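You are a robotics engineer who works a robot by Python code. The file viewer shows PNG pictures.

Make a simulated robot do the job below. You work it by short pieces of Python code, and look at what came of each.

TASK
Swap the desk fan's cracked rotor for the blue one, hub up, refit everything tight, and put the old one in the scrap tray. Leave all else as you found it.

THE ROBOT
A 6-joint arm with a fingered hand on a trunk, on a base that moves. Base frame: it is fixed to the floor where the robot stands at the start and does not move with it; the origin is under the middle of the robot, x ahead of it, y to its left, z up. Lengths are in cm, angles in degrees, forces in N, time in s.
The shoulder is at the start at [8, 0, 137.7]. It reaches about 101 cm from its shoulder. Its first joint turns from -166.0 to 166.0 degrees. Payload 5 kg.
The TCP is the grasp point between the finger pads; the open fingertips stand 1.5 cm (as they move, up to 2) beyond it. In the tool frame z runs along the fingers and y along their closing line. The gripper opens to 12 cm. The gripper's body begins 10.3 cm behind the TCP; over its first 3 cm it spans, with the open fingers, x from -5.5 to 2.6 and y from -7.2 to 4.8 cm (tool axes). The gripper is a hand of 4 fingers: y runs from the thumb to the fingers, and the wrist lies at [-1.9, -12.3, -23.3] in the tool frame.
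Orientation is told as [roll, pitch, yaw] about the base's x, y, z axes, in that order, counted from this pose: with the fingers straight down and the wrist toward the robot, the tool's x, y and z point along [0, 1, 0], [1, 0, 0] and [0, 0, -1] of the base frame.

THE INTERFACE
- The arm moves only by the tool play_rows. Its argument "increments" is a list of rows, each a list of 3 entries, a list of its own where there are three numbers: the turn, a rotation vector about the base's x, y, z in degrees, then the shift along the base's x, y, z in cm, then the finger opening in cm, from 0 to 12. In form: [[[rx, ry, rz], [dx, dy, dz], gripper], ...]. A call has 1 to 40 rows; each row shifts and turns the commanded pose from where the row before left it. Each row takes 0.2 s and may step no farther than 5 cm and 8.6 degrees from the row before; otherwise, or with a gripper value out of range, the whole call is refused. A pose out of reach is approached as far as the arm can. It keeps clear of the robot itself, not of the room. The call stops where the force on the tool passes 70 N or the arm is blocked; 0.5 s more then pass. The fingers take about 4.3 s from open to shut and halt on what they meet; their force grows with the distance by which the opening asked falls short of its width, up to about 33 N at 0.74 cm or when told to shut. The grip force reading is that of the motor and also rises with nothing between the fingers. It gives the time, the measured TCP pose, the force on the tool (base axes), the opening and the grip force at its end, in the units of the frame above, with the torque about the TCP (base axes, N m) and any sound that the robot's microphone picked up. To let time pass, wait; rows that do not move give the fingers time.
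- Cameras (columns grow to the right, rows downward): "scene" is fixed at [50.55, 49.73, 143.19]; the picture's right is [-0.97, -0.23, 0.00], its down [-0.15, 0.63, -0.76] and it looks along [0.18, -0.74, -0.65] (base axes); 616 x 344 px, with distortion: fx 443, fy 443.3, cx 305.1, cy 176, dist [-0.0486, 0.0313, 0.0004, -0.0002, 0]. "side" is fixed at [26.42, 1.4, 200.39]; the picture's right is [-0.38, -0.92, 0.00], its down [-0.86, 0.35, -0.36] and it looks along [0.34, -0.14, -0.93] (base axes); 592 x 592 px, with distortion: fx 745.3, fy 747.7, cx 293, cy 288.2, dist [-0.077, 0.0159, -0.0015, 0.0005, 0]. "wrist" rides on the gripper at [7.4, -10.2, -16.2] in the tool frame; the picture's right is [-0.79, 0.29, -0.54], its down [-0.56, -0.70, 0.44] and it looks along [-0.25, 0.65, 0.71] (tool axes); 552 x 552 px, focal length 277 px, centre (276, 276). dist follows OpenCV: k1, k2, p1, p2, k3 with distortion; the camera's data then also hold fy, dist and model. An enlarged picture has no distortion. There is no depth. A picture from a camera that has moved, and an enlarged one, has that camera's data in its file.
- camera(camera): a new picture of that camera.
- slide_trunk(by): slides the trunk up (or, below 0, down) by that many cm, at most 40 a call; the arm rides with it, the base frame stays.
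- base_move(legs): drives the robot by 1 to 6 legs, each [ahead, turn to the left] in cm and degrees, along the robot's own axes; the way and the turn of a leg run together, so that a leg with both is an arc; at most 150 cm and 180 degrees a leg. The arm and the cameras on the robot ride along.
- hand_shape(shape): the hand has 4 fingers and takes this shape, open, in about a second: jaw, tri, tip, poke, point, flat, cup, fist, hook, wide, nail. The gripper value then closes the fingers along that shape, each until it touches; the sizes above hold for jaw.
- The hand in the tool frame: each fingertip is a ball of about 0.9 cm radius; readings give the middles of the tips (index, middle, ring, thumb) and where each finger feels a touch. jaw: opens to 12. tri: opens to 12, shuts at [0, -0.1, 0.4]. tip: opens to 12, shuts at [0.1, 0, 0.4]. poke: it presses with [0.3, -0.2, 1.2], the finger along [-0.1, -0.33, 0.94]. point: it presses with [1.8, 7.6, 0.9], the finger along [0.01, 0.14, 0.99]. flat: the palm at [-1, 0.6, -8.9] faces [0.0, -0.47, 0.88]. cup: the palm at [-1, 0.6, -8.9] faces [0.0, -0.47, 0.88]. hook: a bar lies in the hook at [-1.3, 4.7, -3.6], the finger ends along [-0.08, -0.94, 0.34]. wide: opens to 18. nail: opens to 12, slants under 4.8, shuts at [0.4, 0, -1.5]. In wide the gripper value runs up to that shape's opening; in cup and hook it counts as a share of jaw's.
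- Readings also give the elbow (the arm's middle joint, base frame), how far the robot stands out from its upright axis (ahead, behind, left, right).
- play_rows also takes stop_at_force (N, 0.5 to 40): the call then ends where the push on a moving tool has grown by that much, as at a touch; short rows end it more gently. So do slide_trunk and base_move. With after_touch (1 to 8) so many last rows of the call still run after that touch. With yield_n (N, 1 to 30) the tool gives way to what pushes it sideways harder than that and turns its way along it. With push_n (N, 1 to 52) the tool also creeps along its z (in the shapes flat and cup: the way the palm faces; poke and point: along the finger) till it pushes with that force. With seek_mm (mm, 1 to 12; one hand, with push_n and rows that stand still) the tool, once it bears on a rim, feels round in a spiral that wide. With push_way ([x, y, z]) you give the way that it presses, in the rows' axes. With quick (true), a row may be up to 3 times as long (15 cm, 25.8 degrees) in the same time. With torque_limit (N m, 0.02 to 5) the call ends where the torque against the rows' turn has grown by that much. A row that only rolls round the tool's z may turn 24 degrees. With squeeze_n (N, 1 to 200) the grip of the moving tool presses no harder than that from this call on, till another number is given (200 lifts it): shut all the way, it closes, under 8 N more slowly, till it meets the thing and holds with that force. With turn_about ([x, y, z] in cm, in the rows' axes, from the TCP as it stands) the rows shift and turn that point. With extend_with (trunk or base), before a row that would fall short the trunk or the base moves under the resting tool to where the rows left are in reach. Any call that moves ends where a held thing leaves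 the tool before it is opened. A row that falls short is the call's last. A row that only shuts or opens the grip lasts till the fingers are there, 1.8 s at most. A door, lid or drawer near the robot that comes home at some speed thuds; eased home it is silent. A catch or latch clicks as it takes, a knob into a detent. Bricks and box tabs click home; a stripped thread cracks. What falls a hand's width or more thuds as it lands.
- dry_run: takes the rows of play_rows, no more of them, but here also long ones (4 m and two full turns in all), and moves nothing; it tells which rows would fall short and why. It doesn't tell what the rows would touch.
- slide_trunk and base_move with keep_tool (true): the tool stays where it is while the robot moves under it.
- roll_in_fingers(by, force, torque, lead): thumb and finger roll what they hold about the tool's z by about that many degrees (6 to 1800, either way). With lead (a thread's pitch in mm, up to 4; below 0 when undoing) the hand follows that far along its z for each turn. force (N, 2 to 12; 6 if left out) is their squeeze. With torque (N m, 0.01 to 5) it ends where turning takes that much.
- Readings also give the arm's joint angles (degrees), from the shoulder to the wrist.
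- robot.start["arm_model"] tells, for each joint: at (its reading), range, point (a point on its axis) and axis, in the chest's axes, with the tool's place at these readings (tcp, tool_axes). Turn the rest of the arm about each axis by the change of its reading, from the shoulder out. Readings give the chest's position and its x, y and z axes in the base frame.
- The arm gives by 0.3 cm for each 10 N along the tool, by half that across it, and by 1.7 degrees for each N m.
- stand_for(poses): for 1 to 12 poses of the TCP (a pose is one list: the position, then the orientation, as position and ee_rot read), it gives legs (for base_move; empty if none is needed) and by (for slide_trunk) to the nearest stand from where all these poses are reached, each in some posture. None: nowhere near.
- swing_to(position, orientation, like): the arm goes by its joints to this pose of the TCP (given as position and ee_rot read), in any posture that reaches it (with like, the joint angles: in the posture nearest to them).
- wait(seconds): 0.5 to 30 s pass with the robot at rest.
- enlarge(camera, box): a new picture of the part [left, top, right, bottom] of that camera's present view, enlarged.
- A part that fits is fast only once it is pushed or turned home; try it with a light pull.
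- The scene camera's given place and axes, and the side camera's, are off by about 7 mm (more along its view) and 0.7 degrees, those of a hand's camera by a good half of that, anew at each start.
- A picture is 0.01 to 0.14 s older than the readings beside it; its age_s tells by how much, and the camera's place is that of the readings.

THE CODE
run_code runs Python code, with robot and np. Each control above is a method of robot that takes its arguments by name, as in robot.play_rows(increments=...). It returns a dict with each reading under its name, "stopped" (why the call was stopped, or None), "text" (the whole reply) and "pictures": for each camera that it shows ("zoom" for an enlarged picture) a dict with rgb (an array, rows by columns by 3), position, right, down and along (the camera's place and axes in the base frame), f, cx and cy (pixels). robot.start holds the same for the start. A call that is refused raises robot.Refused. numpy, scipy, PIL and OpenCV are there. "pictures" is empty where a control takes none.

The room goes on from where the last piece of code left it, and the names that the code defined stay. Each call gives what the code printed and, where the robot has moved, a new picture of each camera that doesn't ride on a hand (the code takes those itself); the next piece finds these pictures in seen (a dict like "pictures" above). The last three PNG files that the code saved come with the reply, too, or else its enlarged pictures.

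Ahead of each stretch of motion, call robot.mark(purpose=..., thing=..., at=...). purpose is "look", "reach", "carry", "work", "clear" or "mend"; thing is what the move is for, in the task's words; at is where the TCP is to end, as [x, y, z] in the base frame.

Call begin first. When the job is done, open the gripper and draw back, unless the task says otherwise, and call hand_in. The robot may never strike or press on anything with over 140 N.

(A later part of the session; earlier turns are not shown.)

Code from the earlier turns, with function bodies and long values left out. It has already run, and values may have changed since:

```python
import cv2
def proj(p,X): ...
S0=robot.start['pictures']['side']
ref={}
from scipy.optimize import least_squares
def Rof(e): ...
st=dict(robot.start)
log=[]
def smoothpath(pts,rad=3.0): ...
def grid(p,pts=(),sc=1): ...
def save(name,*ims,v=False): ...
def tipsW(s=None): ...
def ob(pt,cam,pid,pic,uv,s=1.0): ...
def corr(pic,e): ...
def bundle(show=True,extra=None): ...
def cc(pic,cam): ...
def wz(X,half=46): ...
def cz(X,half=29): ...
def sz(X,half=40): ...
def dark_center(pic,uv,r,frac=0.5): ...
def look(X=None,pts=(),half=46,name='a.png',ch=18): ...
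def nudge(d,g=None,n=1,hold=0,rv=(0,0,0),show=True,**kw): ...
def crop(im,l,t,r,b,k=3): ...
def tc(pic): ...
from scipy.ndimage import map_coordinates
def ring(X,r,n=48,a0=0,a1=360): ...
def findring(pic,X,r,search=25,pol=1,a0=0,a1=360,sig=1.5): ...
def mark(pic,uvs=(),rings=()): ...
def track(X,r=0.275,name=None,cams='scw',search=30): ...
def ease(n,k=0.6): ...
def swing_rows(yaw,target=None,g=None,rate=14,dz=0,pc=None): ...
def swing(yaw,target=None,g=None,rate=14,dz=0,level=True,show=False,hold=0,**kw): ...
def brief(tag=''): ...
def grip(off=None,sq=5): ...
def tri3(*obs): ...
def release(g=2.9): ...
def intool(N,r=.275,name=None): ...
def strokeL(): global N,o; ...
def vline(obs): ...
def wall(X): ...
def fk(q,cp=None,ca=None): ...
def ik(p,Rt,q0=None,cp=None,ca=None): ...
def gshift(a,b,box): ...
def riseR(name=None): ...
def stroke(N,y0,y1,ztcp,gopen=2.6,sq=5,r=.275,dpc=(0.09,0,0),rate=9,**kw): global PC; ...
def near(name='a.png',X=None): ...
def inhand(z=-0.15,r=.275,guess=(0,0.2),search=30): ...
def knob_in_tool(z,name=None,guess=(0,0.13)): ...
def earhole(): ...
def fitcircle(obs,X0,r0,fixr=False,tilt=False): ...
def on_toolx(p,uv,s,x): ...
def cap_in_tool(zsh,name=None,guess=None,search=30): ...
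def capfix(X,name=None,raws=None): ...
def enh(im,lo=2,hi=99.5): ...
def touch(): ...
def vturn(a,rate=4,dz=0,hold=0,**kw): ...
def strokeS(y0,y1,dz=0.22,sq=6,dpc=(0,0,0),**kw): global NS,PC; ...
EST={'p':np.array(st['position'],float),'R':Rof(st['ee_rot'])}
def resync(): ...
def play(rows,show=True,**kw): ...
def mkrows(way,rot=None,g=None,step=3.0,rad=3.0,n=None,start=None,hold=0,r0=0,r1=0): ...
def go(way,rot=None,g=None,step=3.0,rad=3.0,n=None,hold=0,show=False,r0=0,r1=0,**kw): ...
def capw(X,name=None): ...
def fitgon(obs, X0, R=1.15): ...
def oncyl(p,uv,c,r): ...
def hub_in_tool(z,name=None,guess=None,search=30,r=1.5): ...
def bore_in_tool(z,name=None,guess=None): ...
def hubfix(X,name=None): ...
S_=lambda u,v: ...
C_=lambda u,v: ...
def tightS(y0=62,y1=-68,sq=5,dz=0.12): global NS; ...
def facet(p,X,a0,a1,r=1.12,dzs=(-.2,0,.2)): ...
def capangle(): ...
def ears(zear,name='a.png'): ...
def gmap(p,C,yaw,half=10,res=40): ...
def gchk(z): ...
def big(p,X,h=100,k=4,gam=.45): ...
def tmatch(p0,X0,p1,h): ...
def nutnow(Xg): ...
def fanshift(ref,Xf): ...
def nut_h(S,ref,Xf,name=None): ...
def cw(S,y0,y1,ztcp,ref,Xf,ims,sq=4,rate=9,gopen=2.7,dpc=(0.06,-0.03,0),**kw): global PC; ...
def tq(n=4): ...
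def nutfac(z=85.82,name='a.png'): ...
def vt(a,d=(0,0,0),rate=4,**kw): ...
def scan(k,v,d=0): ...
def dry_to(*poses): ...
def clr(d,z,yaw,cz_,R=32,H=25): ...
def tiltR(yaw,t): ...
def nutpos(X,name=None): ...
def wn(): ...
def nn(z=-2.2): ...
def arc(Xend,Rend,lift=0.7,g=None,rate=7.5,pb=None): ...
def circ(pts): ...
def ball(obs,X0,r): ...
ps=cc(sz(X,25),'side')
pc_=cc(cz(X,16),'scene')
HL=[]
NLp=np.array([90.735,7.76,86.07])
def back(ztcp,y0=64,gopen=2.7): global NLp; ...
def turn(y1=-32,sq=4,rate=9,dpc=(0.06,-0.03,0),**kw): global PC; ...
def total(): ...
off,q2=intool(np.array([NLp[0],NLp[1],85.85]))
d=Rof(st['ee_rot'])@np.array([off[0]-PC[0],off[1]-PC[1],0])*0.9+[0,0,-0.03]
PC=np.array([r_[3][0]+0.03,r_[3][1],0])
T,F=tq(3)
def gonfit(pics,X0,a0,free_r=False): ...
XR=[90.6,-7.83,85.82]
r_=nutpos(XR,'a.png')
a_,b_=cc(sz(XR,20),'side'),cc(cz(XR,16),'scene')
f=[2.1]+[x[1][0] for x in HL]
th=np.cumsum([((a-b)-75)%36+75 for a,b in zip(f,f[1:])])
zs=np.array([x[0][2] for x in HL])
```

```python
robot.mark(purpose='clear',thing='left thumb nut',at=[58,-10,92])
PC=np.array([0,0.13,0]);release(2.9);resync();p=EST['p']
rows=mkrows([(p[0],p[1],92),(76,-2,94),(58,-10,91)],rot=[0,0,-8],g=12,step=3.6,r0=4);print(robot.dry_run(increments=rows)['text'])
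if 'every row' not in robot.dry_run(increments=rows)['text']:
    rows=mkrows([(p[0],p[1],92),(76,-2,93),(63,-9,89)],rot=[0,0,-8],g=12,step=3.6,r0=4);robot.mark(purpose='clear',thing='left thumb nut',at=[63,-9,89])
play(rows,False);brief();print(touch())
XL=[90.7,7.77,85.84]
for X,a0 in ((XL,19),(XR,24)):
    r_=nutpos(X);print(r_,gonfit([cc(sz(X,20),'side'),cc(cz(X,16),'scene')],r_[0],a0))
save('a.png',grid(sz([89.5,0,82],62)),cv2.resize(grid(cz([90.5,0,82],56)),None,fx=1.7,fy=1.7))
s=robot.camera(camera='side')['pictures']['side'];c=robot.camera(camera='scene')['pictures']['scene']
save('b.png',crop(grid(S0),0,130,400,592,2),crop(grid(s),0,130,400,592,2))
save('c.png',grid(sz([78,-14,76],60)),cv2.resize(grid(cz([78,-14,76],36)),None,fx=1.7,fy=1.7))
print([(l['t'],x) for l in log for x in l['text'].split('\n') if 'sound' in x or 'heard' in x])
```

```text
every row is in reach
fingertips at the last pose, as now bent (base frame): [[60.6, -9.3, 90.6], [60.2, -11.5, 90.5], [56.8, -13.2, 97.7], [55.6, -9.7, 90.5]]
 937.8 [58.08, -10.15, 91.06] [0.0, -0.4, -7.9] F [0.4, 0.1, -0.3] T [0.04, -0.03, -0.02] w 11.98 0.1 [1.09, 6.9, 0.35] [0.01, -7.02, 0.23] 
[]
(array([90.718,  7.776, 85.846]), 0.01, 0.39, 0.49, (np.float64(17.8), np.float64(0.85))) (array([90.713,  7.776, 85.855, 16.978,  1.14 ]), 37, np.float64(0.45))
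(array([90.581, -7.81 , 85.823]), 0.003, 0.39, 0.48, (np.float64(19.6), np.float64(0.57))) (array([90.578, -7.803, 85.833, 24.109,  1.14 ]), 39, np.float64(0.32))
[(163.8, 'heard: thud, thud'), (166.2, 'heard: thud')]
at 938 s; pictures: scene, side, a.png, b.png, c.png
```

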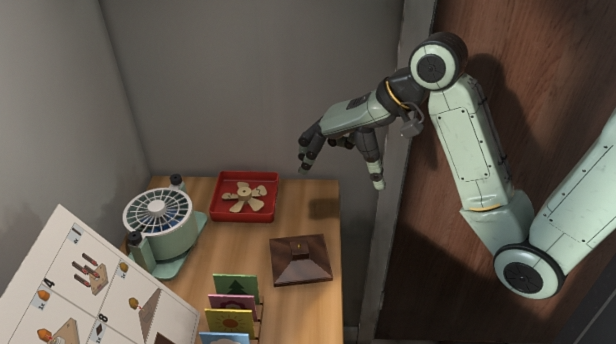

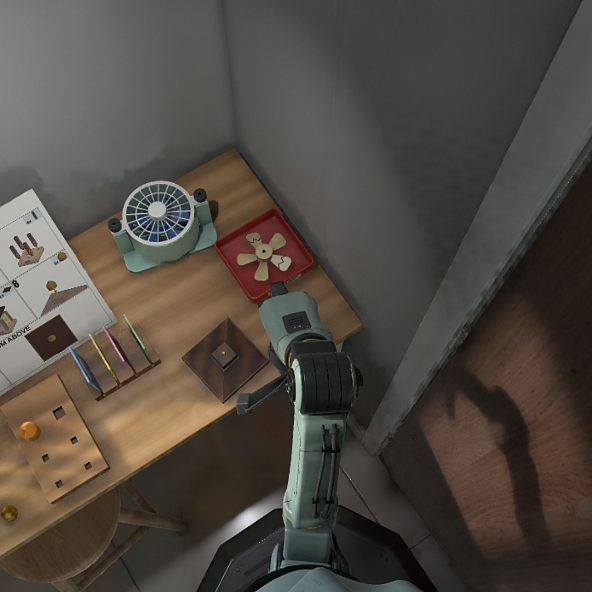

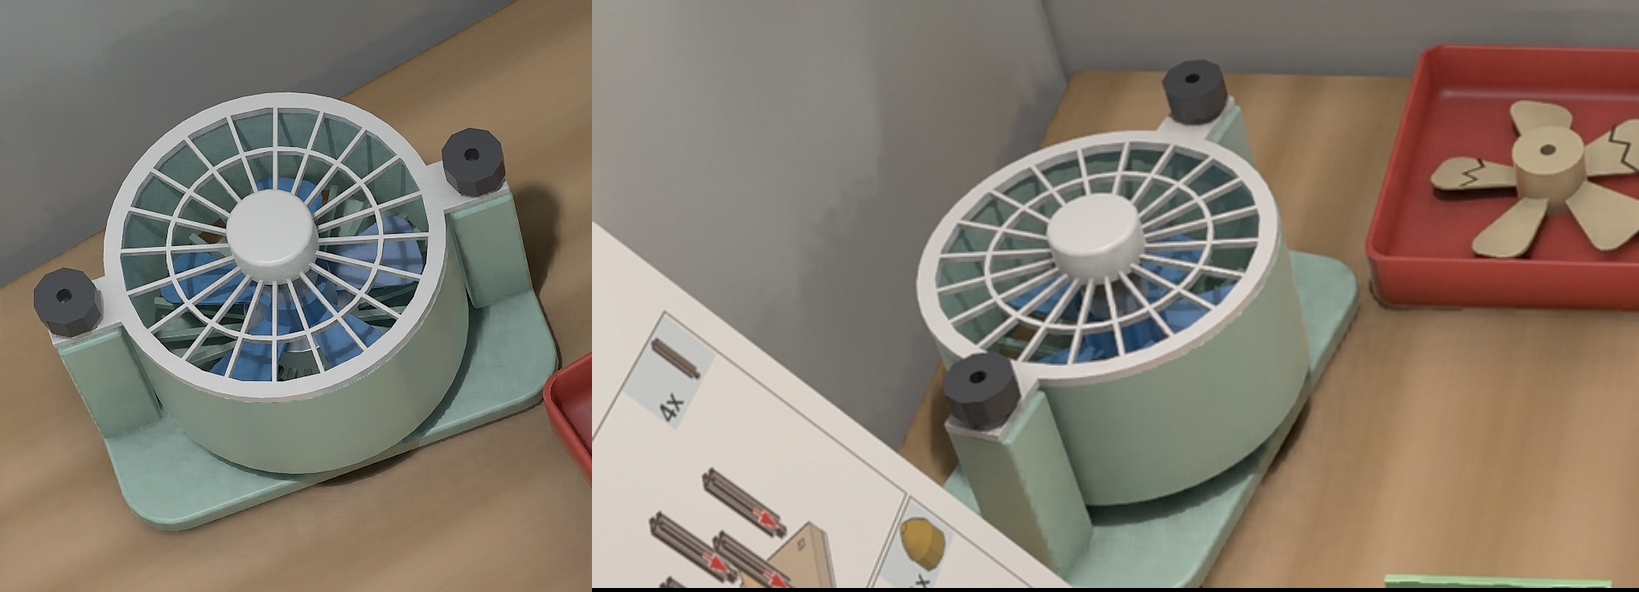

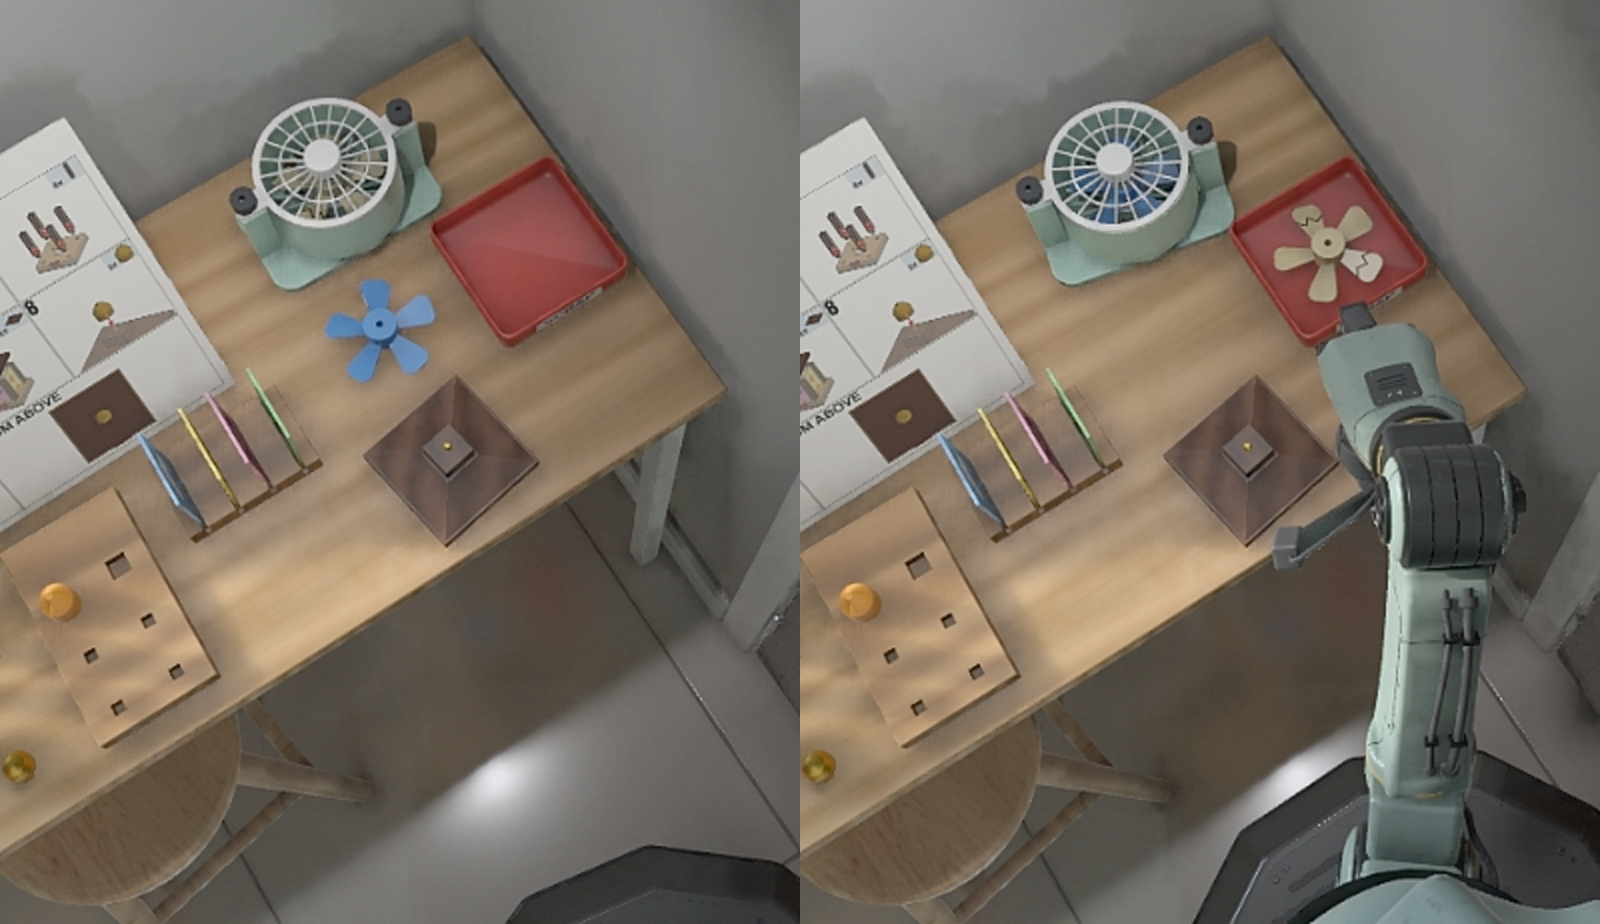

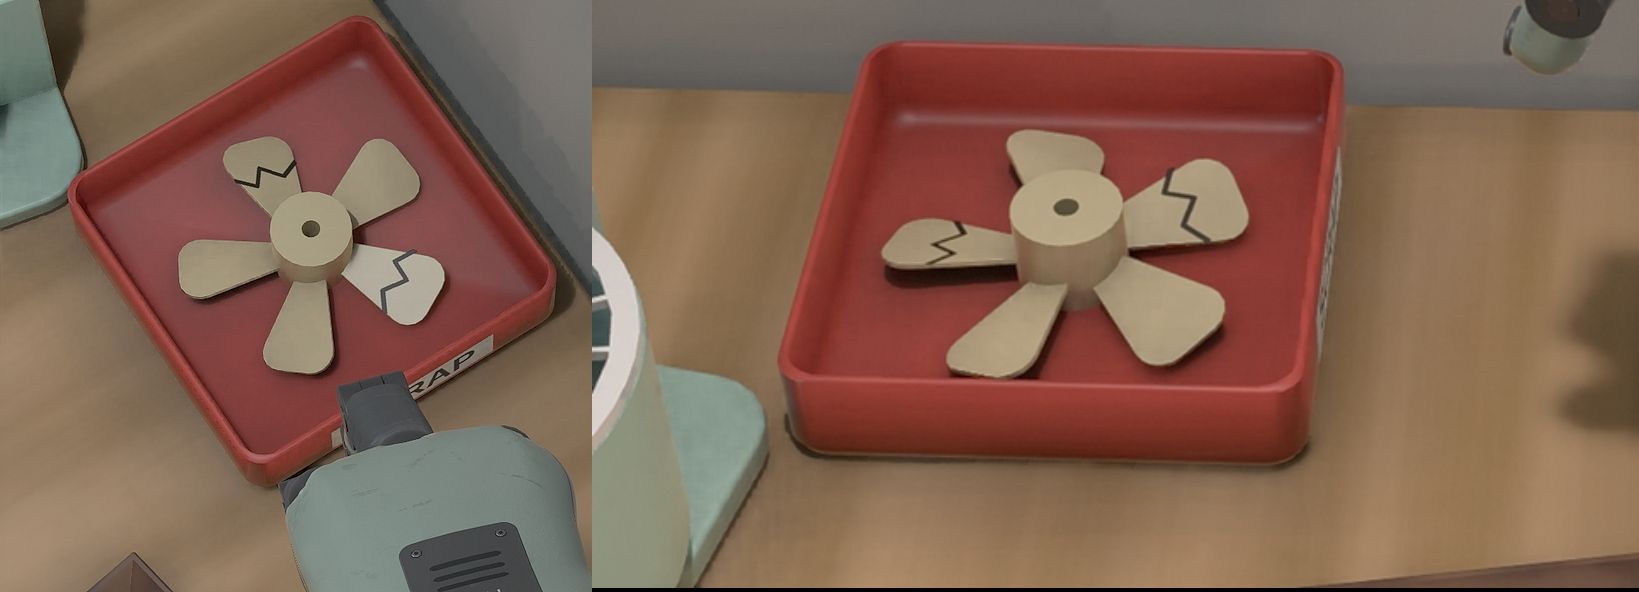

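Request:
hand_in()

```text
Handed in.
```

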